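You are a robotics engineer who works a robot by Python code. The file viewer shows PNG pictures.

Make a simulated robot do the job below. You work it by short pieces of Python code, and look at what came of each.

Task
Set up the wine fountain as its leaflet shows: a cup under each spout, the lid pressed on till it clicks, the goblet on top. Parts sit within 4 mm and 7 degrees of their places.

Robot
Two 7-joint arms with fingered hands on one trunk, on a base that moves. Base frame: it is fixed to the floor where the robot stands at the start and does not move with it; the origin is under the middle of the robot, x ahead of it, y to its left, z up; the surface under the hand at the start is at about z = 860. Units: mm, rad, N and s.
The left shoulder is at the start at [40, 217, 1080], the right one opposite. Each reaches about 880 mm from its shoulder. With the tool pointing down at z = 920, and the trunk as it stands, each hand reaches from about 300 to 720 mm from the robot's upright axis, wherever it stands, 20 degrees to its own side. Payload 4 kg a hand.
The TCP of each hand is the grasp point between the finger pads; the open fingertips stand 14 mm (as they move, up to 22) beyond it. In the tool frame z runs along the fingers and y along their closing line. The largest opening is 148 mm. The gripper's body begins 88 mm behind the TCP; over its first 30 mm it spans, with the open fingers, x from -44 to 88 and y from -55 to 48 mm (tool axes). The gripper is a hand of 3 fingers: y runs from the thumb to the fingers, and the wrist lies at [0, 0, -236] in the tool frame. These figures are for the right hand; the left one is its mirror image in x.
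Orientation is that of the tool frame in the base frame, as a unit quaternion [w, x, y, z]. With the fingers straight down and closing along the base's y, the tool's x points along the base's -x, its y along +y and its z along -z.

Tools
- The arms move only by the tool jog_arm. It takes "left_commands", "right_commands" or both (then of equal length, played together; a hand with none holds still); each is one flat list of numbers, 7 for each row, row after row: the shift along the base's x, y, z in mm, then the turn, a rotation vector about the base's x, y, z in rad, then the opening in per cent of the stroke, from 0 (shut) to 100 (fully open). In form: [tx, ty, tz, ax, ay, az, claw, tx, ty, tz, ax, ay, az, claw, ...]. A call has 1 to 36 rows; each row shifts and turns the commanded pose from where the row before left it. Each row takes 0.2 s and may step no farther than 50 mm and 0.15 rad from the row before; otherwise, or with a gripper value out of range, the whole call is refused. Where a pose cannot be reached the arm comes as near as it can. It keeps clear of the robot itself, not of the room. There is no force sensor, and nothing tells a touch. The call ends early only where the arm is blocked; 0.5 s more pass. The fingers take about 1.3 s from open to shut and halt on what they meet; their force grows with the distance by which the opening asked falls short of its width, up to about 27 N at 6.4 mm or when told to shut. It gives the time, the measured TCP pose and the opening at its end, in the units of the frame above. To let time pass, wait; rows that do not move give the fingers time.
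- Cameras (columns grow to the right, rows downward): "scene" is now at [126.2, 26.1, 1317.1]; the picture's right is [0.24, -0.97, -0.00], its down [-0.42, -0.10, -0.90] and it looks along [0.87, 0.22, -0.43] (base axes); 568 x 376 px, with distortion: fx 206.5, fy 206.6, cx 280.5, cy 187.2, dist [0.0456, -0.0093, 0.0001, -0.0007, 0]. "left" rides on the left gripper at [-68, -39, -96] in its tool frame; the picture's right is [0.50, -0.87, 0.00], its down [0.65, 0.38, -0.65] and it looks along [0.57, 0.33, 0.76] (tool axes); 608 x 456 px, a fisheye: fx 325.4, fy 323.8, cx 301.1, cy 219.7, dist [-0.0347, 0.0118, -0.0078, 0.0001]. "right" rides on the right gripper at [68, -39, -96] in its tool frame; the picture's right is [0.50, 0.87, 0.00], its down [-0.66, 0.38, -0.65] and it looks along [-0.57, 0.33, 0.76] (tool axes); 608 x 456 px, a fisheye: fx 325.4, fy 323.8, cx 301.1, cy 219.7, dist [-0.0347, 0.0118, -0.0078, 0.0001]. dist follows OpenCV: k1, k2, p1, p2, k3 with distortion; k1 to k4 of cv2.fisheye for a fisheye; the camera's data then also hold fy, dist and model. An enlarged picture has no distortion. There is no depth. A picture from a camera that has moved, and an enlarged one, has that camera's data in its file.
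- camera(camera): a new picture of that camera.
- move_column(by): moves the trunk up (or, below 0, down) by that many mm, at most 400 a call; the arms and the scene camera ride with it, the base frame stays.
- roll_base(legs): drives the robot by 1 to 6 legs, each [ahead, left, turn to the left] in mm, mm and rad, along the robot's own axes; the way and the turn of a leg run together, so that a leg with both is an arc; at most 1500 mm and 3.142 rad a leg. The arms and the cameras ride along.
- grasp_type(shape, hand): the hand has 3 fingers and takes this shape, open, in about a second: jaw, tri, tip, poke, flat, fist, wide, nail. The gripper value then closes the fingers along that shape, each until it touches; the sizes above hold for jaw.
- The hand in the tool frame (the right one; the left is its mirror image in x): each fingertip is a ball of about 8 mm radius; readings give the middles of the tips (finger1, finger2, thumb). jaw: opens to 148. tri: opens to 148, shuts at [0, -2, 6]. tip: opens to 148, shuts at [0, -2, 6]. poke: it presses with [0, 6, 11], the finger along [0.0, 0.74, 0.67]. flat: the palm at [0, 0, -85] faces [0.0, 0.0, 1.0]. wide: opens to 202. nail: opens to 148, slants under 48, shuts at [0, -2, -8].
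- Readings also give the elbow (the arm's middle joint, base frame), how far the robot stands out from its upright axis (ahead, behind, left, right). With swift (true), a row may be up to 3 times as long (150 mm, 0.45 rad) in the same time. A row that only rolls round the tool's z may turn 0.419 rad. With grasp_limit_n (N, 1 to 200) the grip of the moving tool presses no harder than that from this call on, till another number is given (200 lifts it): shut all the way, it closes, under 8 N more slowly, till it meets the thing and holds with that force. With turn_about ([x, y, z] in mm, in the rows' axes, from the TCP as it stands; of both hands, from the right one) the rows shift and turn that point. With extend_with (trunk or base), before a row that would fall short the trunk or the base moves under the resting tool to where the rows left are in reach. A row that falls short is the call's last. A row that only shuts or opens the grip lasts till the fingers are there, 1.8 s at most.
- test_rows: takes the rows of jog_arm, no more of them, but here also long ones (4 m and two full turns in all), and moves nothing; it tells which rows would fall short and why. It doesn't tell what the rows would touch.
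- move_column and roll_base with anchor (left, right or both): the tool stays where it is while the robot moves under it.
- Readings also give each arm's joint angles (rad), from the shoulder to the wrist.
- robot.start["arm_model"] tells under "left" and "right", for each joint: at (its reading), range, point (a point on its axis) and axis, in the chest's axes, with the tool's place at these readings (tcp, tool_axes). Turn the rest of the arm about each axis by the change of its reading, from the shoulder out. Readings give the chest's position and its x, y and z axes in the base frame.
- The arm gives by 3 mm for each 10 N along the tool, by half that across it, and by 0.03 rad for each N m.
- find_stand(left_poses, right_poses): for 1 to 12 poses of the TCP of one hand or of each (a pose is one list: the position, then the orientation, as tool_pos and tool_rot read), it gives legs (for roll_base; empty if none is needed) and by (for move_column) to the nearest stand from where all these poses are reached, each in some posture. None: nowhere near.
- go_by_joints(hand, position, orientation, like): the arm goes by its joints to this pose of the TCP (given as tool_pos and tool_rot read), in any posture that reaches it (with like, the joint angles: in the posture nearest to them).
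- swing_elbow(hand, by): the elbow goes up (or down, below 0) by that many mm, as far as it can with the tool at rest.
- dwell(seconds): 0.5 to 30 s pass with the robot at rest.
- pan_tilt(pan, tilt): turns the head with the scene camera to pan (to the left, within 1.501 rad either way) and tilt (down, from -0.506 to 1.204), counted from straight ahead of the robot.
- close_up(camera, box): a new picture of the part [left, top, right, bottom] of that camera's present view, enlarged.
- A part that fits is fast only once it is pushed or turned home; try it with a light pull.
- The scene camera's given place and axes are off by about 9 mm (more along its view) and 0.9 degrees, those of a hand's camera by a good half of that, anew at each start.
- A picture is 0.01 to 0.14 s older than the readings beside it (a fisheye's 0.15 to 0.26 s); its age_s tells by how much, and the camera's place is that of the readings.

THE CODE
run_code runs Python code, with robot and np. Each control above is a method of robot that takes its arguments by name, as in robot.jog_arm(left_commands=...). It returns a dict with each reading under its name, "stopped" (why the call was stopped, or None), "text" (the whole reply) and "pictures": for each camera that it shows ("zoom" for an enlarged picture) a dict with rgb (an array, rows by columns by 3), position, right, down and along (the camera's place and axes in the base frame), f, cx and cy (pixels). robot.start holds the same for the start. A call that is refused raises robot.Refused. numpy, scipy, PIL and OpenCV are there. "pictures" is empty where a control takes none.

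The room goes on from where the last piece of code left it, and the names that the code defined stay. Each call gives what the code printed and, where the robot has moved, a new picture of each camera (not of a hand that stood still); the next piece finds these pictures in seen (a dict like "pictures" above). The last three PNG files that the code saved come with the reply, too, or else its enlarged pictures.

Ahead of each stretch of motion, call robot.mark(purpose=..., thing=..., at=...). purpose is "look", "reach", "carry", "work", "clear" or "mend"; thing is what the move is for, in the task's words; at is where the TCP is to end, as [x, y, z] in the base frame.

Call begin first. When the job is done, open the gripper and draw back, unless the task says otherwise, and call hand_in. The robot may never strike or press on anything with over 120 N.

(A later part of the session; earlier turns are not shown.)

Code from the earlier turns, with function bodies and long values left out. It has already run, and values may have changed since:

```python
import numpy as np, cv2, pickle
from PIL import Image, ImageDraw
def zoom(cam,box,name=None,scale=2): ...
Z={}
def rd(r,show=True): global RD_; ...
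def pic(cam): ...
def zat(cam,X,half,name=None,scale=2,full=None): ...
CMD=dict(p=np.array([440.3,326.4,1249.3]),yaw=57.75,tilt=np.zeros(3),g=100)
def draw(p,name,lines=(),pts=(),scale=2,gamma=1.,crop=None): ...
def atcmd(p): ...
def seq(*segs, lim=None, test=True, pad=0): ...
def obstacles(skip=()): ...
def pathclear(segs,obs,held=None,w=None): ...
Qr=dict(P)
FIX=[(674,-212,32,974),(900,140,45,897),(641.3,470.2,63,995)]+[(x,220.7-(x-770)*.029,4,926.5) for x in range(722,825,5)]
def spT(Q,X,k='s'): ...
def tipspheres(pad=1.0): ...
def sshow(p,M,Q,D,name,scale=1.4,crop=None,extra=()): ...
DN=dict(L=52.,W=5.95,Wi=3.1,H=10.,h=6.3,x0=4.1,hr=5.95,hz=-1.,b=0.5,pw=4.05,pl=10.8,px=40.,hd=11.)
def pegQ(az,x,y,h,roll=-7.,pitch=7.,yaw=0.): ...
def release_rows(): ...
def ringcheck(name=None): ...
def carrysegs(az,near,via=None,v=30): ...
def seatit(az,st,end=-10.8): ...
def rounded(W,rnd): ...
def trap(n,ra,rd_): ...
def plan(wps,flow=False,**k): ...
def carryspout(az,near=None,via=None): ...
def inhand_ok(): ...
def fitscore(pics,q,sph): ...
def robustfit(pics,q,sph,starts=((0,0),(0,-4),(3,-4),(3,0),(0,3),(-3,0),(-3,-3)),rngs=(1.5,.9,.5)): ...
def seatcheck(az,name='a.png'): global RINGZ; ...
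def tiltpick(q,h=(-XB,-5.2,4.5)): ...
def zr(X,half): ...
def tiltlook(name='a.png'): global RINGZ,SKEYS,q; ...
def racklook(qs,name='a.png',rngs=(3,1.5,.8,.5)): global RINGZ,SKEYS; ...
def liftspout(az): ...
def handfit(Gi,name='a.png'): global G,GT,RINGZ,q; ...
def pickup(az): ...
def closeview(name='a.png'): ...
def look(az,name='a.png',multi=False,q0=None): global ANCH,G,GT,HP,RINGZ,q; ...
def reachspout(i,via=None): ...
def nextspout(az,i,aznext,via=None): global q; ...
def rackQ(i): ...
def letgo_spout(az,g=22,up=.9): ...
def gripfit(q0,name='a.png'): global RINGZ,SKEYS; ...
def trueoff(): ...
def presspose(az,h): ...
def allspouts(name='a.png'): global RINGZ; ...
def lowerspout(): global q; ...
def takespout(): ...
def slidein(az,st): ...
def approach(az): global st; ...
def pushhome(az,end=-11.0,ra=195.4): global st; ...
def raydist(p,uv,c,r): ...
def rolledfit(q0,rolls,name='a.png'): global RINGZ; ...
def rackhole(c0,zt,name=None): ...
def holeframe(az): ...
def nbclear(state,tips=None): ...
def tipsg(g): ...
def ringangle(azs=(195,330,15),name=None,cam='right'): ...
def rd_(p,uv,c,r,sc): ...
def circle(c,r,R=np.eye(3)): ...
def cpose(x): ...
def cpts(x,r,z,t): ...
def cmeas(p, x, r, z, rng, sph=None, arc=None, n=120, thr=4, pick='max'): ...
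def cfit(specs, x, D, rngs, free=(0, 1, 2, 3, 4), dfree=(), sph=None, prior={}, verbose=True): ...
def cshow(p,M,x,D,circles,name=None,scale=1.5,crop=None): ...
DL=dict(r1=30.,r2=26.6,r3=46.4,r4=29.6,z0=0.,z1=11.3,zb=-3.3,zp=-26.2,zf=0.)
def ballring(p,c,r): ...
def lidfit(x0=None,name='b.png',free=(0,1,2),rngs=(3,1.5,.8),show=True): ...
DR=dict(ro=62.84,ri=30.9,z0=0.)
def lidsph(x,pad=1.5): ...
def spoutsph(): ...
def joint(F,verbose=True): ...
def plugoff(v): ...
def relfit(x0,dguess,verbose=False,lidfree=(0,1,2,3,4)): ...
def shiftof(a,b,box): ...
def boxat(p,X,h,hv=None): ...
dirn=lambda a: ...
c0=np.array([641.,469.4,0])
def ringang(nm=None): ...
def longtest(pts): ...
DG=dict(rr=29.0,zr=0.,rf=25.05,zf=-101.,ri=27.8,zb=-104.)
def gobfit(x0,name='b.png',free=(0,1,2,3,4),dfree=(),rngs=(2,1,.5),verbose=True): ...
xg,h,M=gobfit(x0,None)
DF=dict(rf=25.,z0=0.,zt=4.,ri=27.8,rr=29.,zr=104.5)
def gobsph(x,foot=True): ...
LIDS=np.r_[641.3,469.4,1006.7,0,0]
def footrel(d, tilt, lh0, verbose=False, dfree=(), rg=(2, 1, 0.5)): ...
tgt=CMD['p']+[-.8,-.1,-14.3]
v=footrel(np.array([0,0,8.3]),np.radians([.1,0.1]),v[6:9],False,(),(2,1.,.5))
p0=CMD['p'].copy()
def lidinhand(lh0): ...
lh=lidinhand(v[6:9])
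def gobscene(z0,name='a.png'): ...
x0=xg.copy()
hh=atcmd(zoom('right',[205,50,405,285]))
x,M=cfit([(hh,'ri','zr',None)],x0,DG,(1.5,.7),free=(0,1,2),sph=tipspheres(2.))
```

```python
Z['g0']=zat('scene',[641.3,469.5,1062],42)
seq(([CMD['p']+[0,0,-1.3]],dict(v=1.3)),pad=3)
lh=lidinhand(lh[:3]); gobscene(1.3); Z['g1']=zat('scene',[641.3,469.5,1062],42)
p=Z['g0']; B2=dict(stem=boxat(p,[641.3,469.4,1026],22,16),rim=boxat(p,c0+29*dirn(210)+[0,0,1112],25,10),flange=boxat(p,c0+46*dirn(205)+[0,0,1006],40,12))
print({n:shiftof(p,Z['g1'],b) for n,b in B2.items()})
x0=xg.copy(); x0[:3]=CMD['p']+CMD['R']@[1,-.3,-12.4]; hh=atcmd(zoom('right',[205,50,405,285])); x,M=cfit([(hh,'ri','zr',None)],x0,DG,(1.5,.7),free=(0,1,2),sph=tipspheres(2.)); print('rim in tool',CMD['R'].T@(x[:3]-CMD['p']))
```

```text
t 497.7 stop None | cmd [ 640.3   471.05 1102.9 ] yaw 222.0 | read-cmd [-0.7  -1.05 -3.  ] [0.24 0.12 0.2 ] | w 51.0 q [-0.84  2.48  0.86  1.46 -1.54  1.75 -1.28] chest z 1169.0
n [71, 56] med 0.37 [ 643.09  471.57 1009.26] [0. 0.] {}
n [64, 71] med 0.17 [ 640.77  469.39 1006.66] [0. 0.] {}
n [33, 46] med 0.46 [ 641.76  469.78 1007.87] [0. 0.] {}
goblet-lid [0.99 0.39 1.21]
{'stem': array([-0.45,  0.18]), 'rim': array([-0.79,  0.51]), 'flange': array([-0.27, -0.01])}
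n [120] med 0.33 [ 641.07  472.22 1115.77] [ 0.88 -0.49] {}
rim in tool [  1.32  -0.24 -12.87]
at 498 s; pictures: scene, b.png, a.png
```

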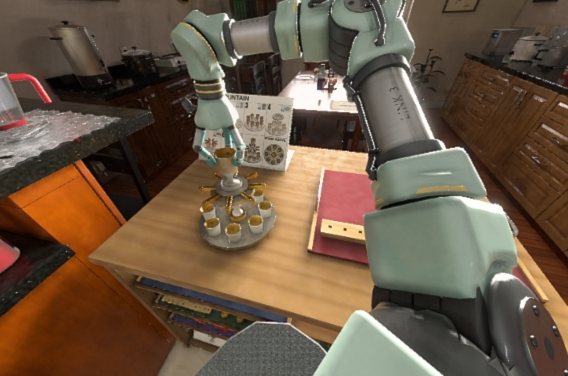

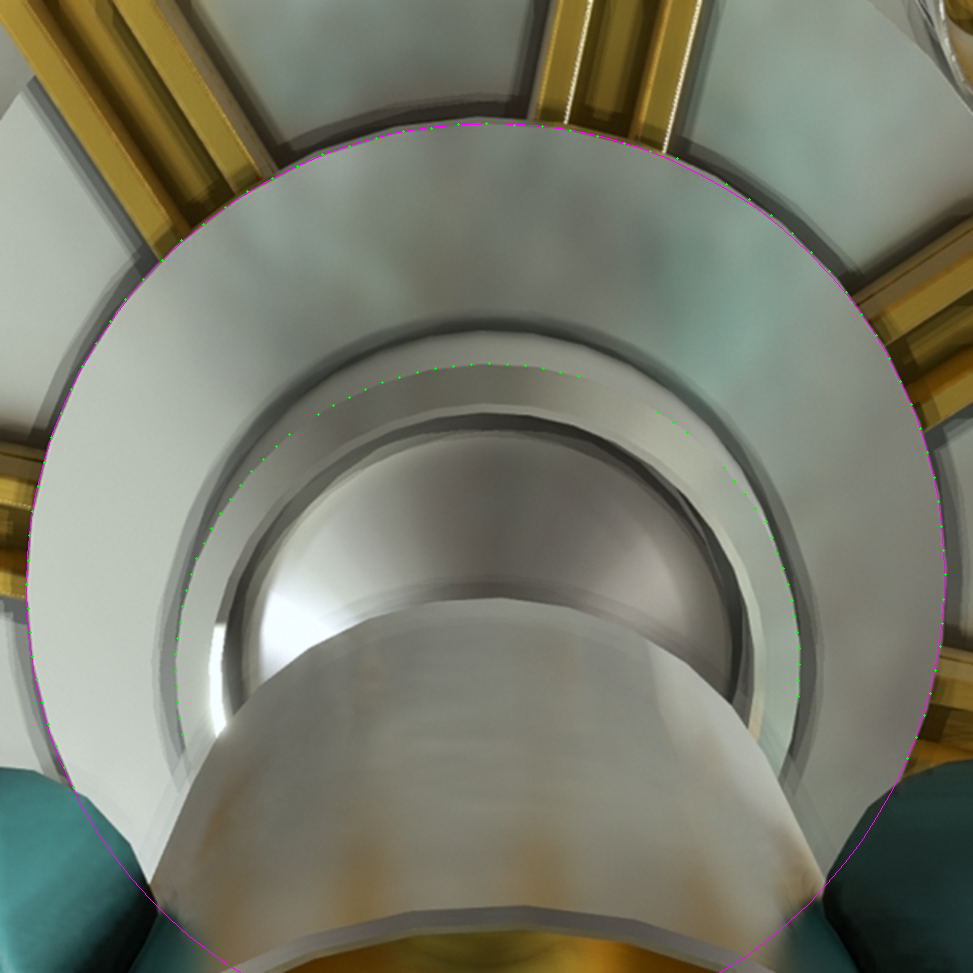

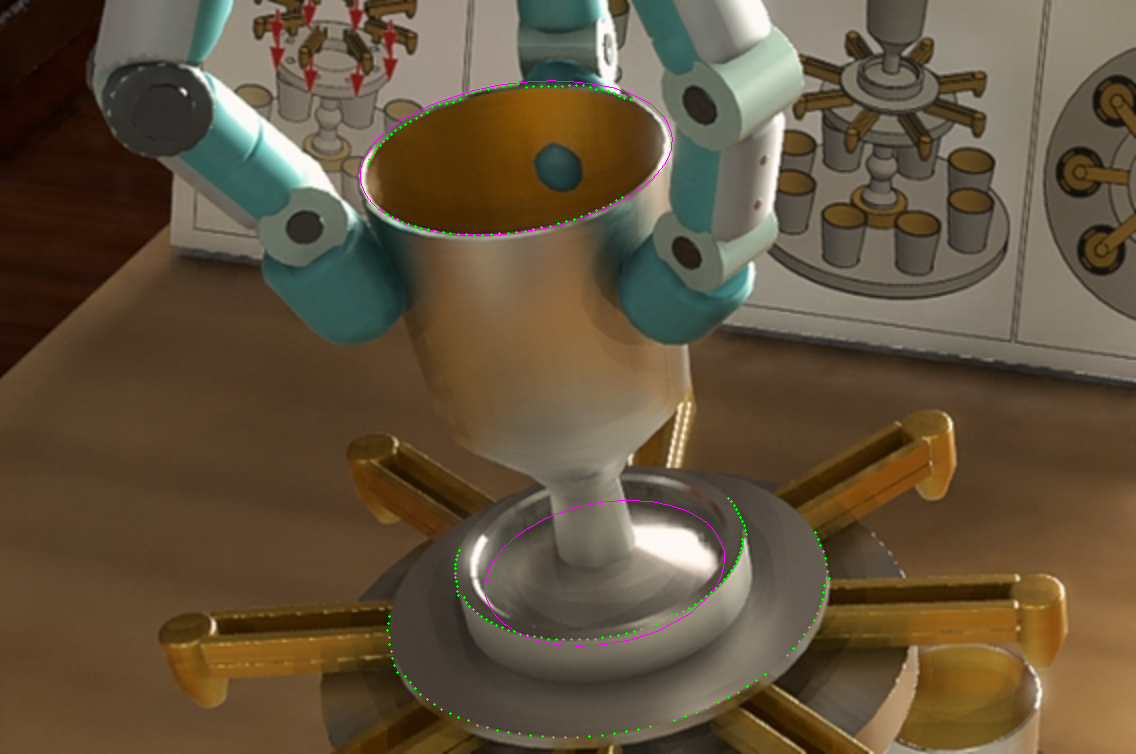

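```python
FIX.append((641.3,470.2,30,1113))
p0=CMD['p'].copy()
segs=(('g',64),('wait',1),([np.r_[p0[:2],1158],np.array([630,400,1165.]),np.array([610,270,1150.])],dict(v=30,rnd=15,yaw=215,ywin=(.4,1.))))
keep=dict(CMD); CMD['g']=64; a,e=plan(segs[2][0],**segs[2][1]); print(pathclear(segs[2:],obstacles(()),None,92)); CMD.update(keep); A=np.array(a).reshape(-1,7); print(np.round(CMD['p']+np.cumsum(A[:,:3],0),0))
seq(*segs,test='only')
```

```text
clear fingers 16.1 [ 640.3   471.05 1104.87] | held 99.0 None
16.06847608915784
[[ 640.  471. 1111.]
 [ 640.  471. 1132.]
 [ 639.  464. 1157.]
 [ 635.  437. 1161.]
 [ 631.  409. 1164.]
 [ 627.  381. 1163.]
 [ 623.  354. 1160.]
 [ 619.  326. 1156.]
 [ 614.  298. 1153.]
 [ 611.  278. 1151.]
 [ 610.  270. 1150.]]
TEST: 13 every row is in reach
right fingertips at the last pose, as now bent (base frame): [[642.0, 271.0, 1140.0], [596.0, 239.0, 1139.0], [591.0, 295.0, 1139.0]]
at 498 s; pictures: scene
```

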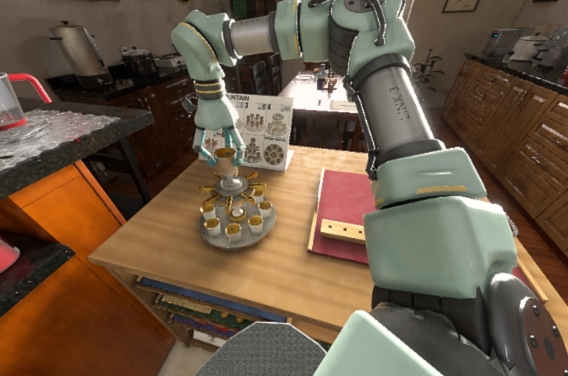

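```python
robot.mark(purpose='clear',thing='goblet',at=[610.,270.,1150.])
seq(*segs,pad=3)
xs,ls=gobscene(1.3,None)
zat('scene',[641.3,469.5,985],105,'a.png',2)
Image.fromarray(pic('right')['rgb']).resize((1216,912)).save('b.png')
Image.fromarray(pic('scene')['rgb']).resize((1136,752)).save('c.png')
```

```text
t 502.1 stop None | cmd [ 610.  270. 1150.] yaw 215.0 | read-cmd [-1.3 -2.3 -5.5] [-0.13  0.14  0.17] | w 93.3 q [-0.27  2.05  0.65  2.   -1.7   2.05 -1.18] chest z 1167.4
n [66, 69] med 0.14 [ 641.33  469.55 1006.68] [0. 0.] {}
n [37, 45] med 0.49 [ 642.31  469.44 1008.4 ] [0. 0.] {}
goblet-lid [ 0.98 -0.11  1.73]
at 502 s; pictures: scene, right, a.png, b.png, c.png
```

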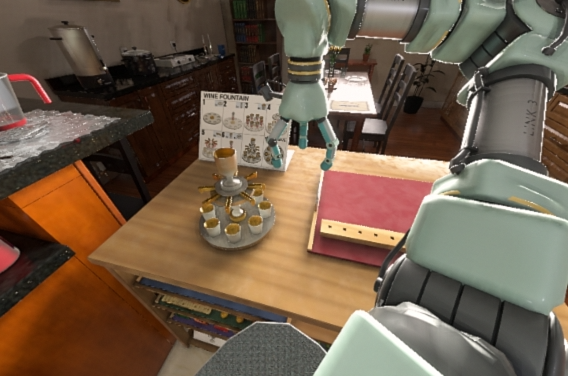

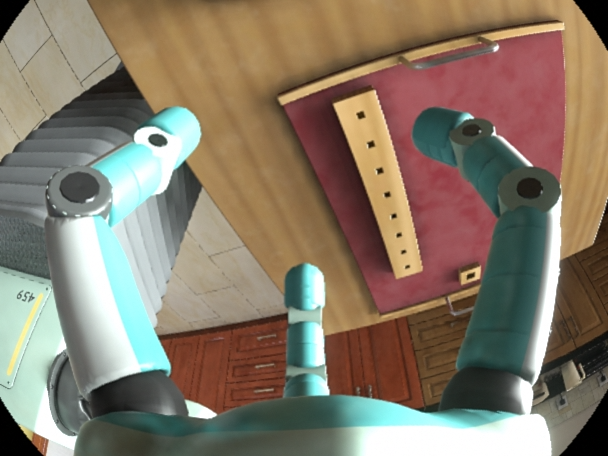

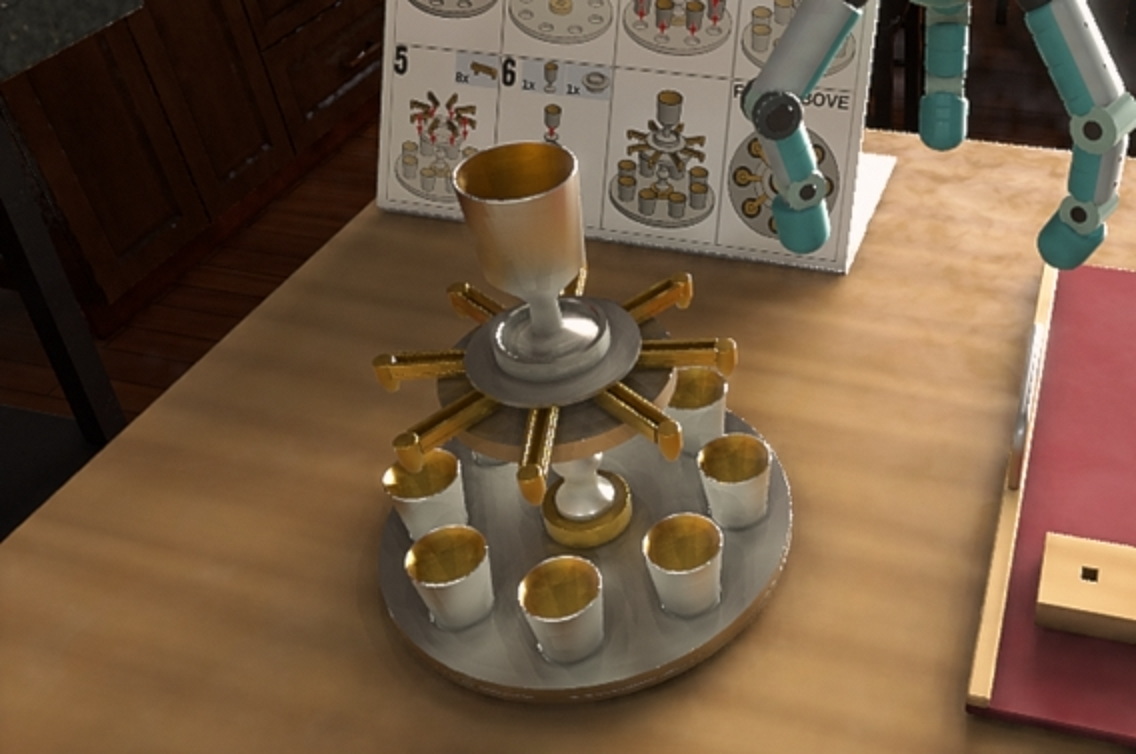

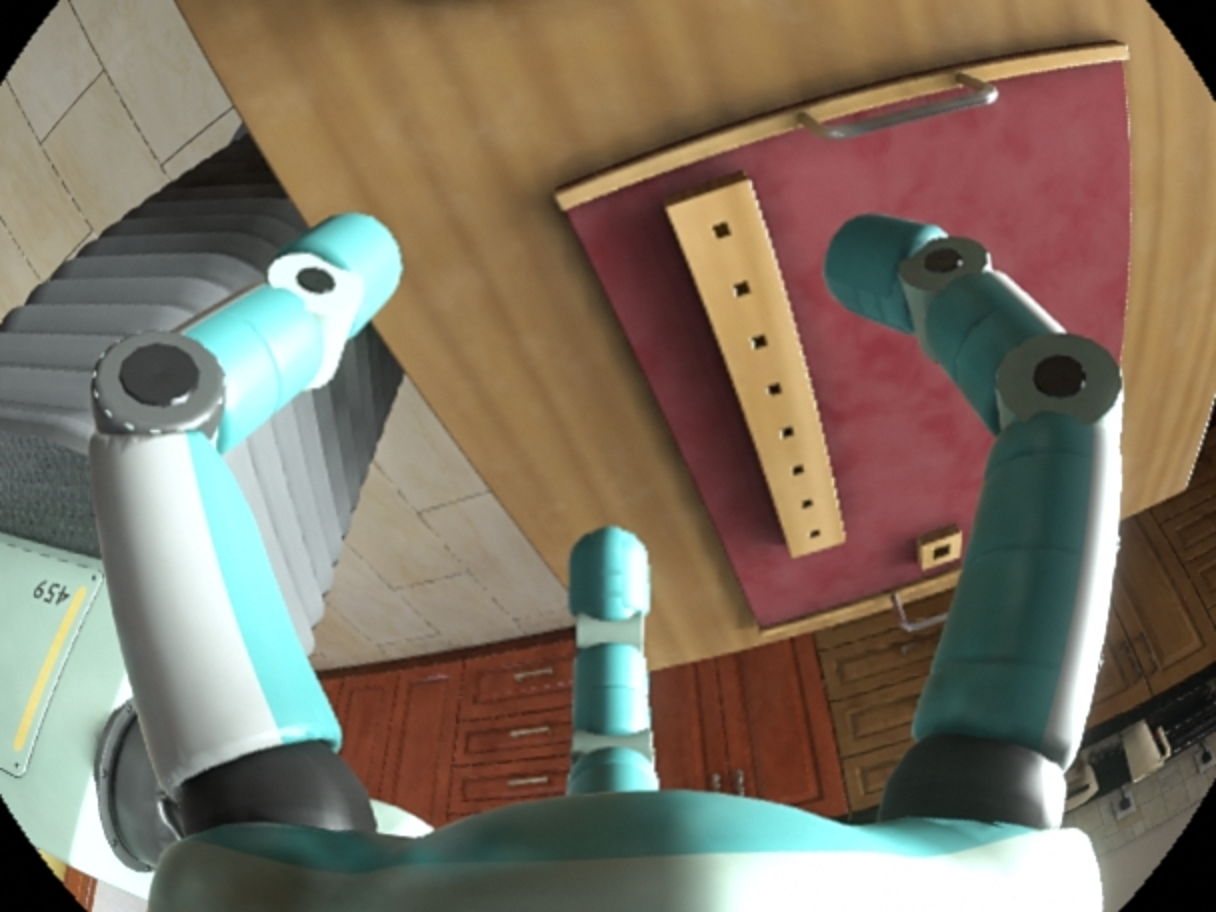

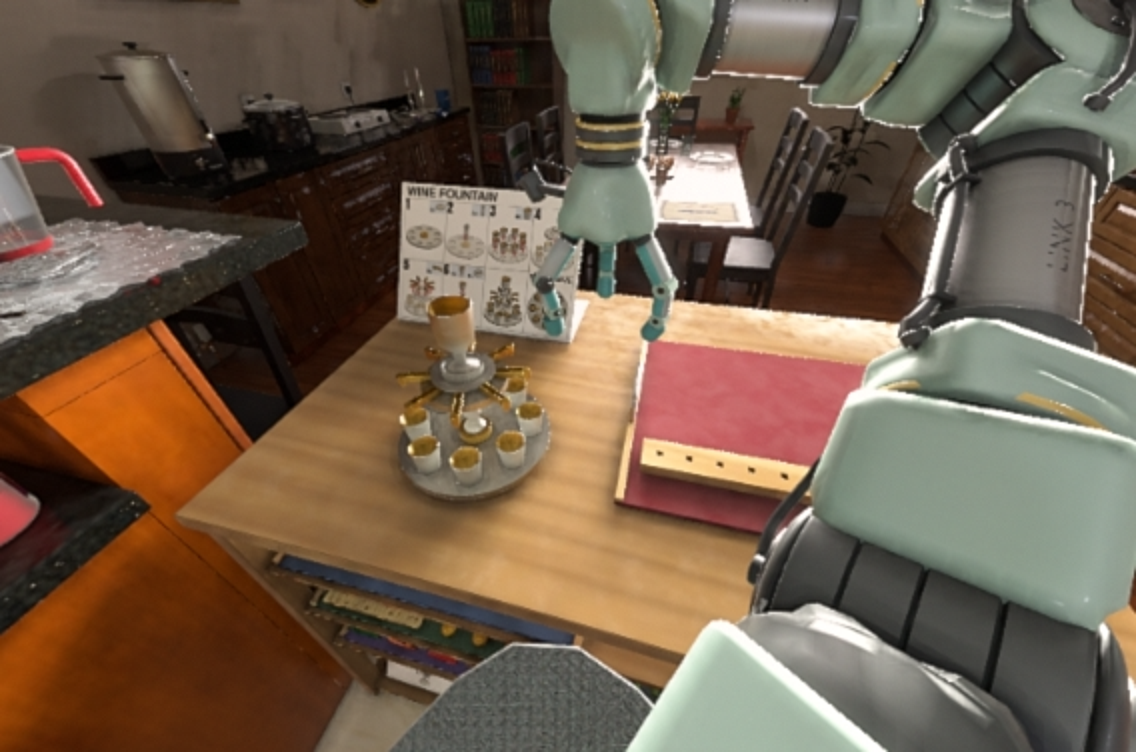

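```python
s=zat('scene',[641.3,469.5,965],72)
cen=np.array([641.3,469.6])
# cups seen now
cs=[]; Dc=dict(r=20.8,z=0.)
for az in (105.46,150.46,195.46,240.46,285.46):
    x,M=cfit([(s,'r','z',(60,180) if az!=105.46 else (0,60))],np.r_[cen+90*dirn(az)[:2],918.7,0,0],Dc,(2,1),free=(0,1),verbose=False); cs.append(x[:2]); print('cup',az,np.round(x[:2]-cen-90*dirn(az)[:2],1))
rs,M=cfit([(s,'ro','z0',(0,100)),(s,'ro','zb',(0,70))],np.r_[641.1,469.5,993.7,0,0],DR,(1.5,.8),free=(0,1,2),sph=spoutsph(),prior={2:(993.7,.3)})
Qr['r_a']=np.radians(195.46); keepc=(Qr['r_x'],Qr['r_y']); Qr['r_x'],Qr['r_y']=641.2,469.5
ims=[]
for az in (105,150,195,240,285,330):
    qs=pegQ(az,0,0,-10.5,0,-1.5); n=zat('scene',spT(qs,[28,0,-6]),20); ims.append(sshow(n,[],qs,DN,None,1.))
W_,H_=ims[0].size; im=Image.new('RGB',(W_*3,H_*2)); [im.paste(x,(W_*(k%3),H_*(k//3))) for k,x in enumerate(ims)]; im.save('a.png')
draw(s,None,lines=[circle(np.r_[cen+90*dirn(195.46+45*k)[:2],918.7],20.8) for k in range(8)]+[np.array([np.r_[cen+90*dirn(195.46+45*k)[:2],z] for z in (990,918.7)]) for k in range(8)],scale=2).save('b.png')
print(RD_['left_tool_pos'],RD_['right_tool_pos'],RD_['right_gripper_width'])
```

```text
cup 105.46 [-0.1 -0.6]
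cup 150.46 [-1.3 -0.4]
cup 195.46 [0.4 0.1]
cup 240.46 [0.3 1.4]
cup 285.46 [-1.5  0.2]
n [41, 33] med 0.11 [640.7  469.46 993.67] [0. 0.] {}
[45.8, 800.8, 1200.4] [608.7, 267.7, 1144.5] 93.3
at 502 s; pictures: a.png, b.png
```

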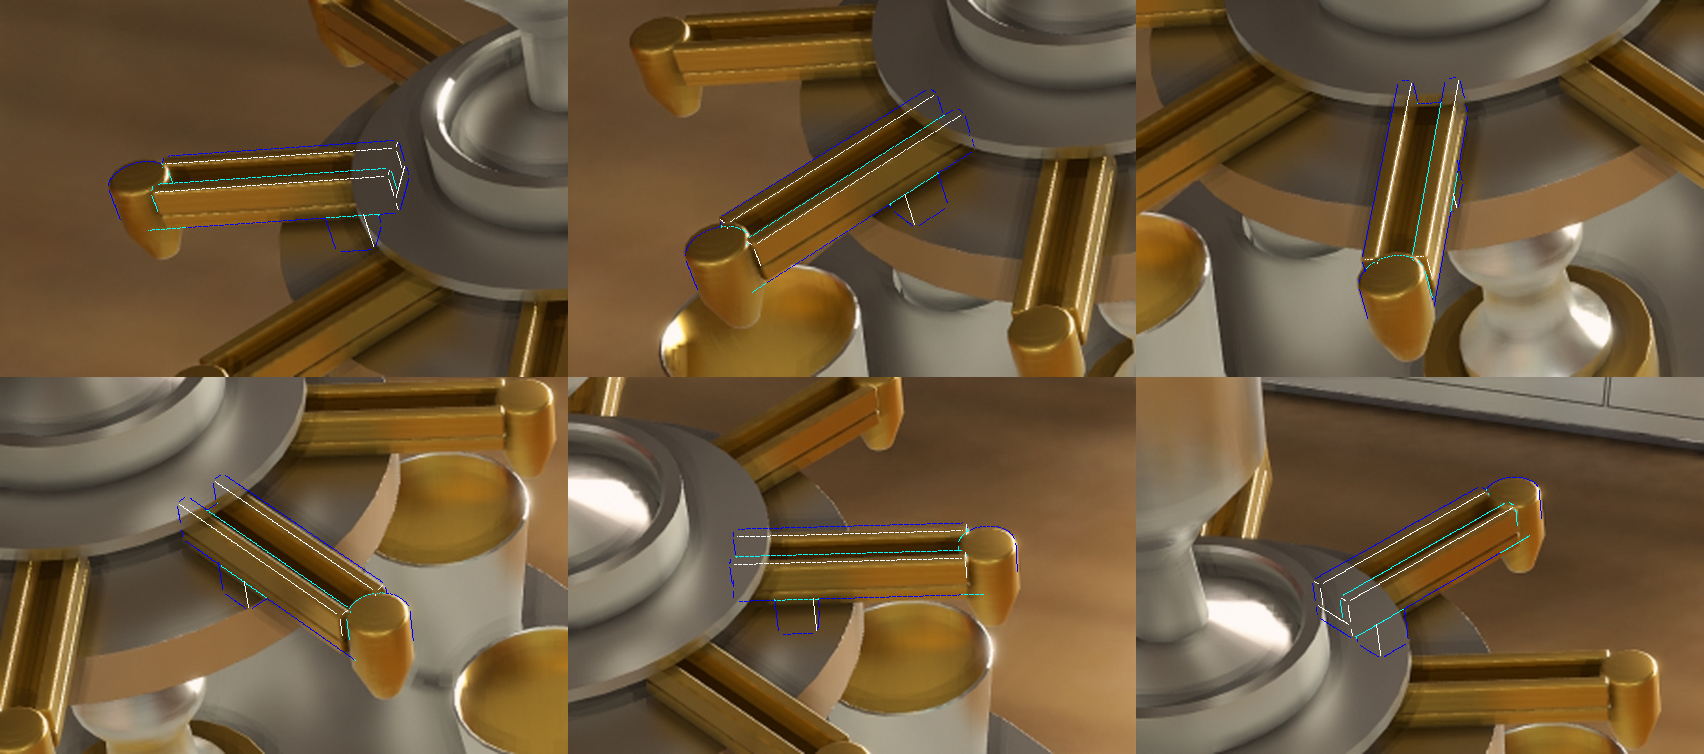

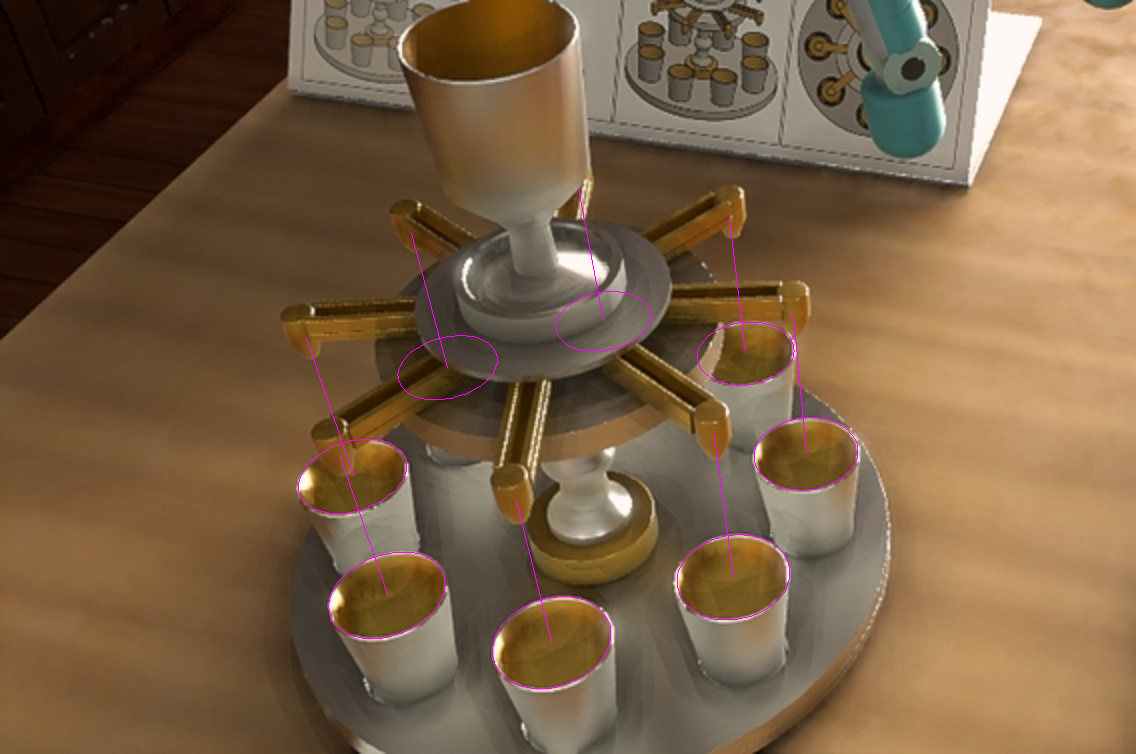

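Request:
hand_in()

```text
Handed in.
```

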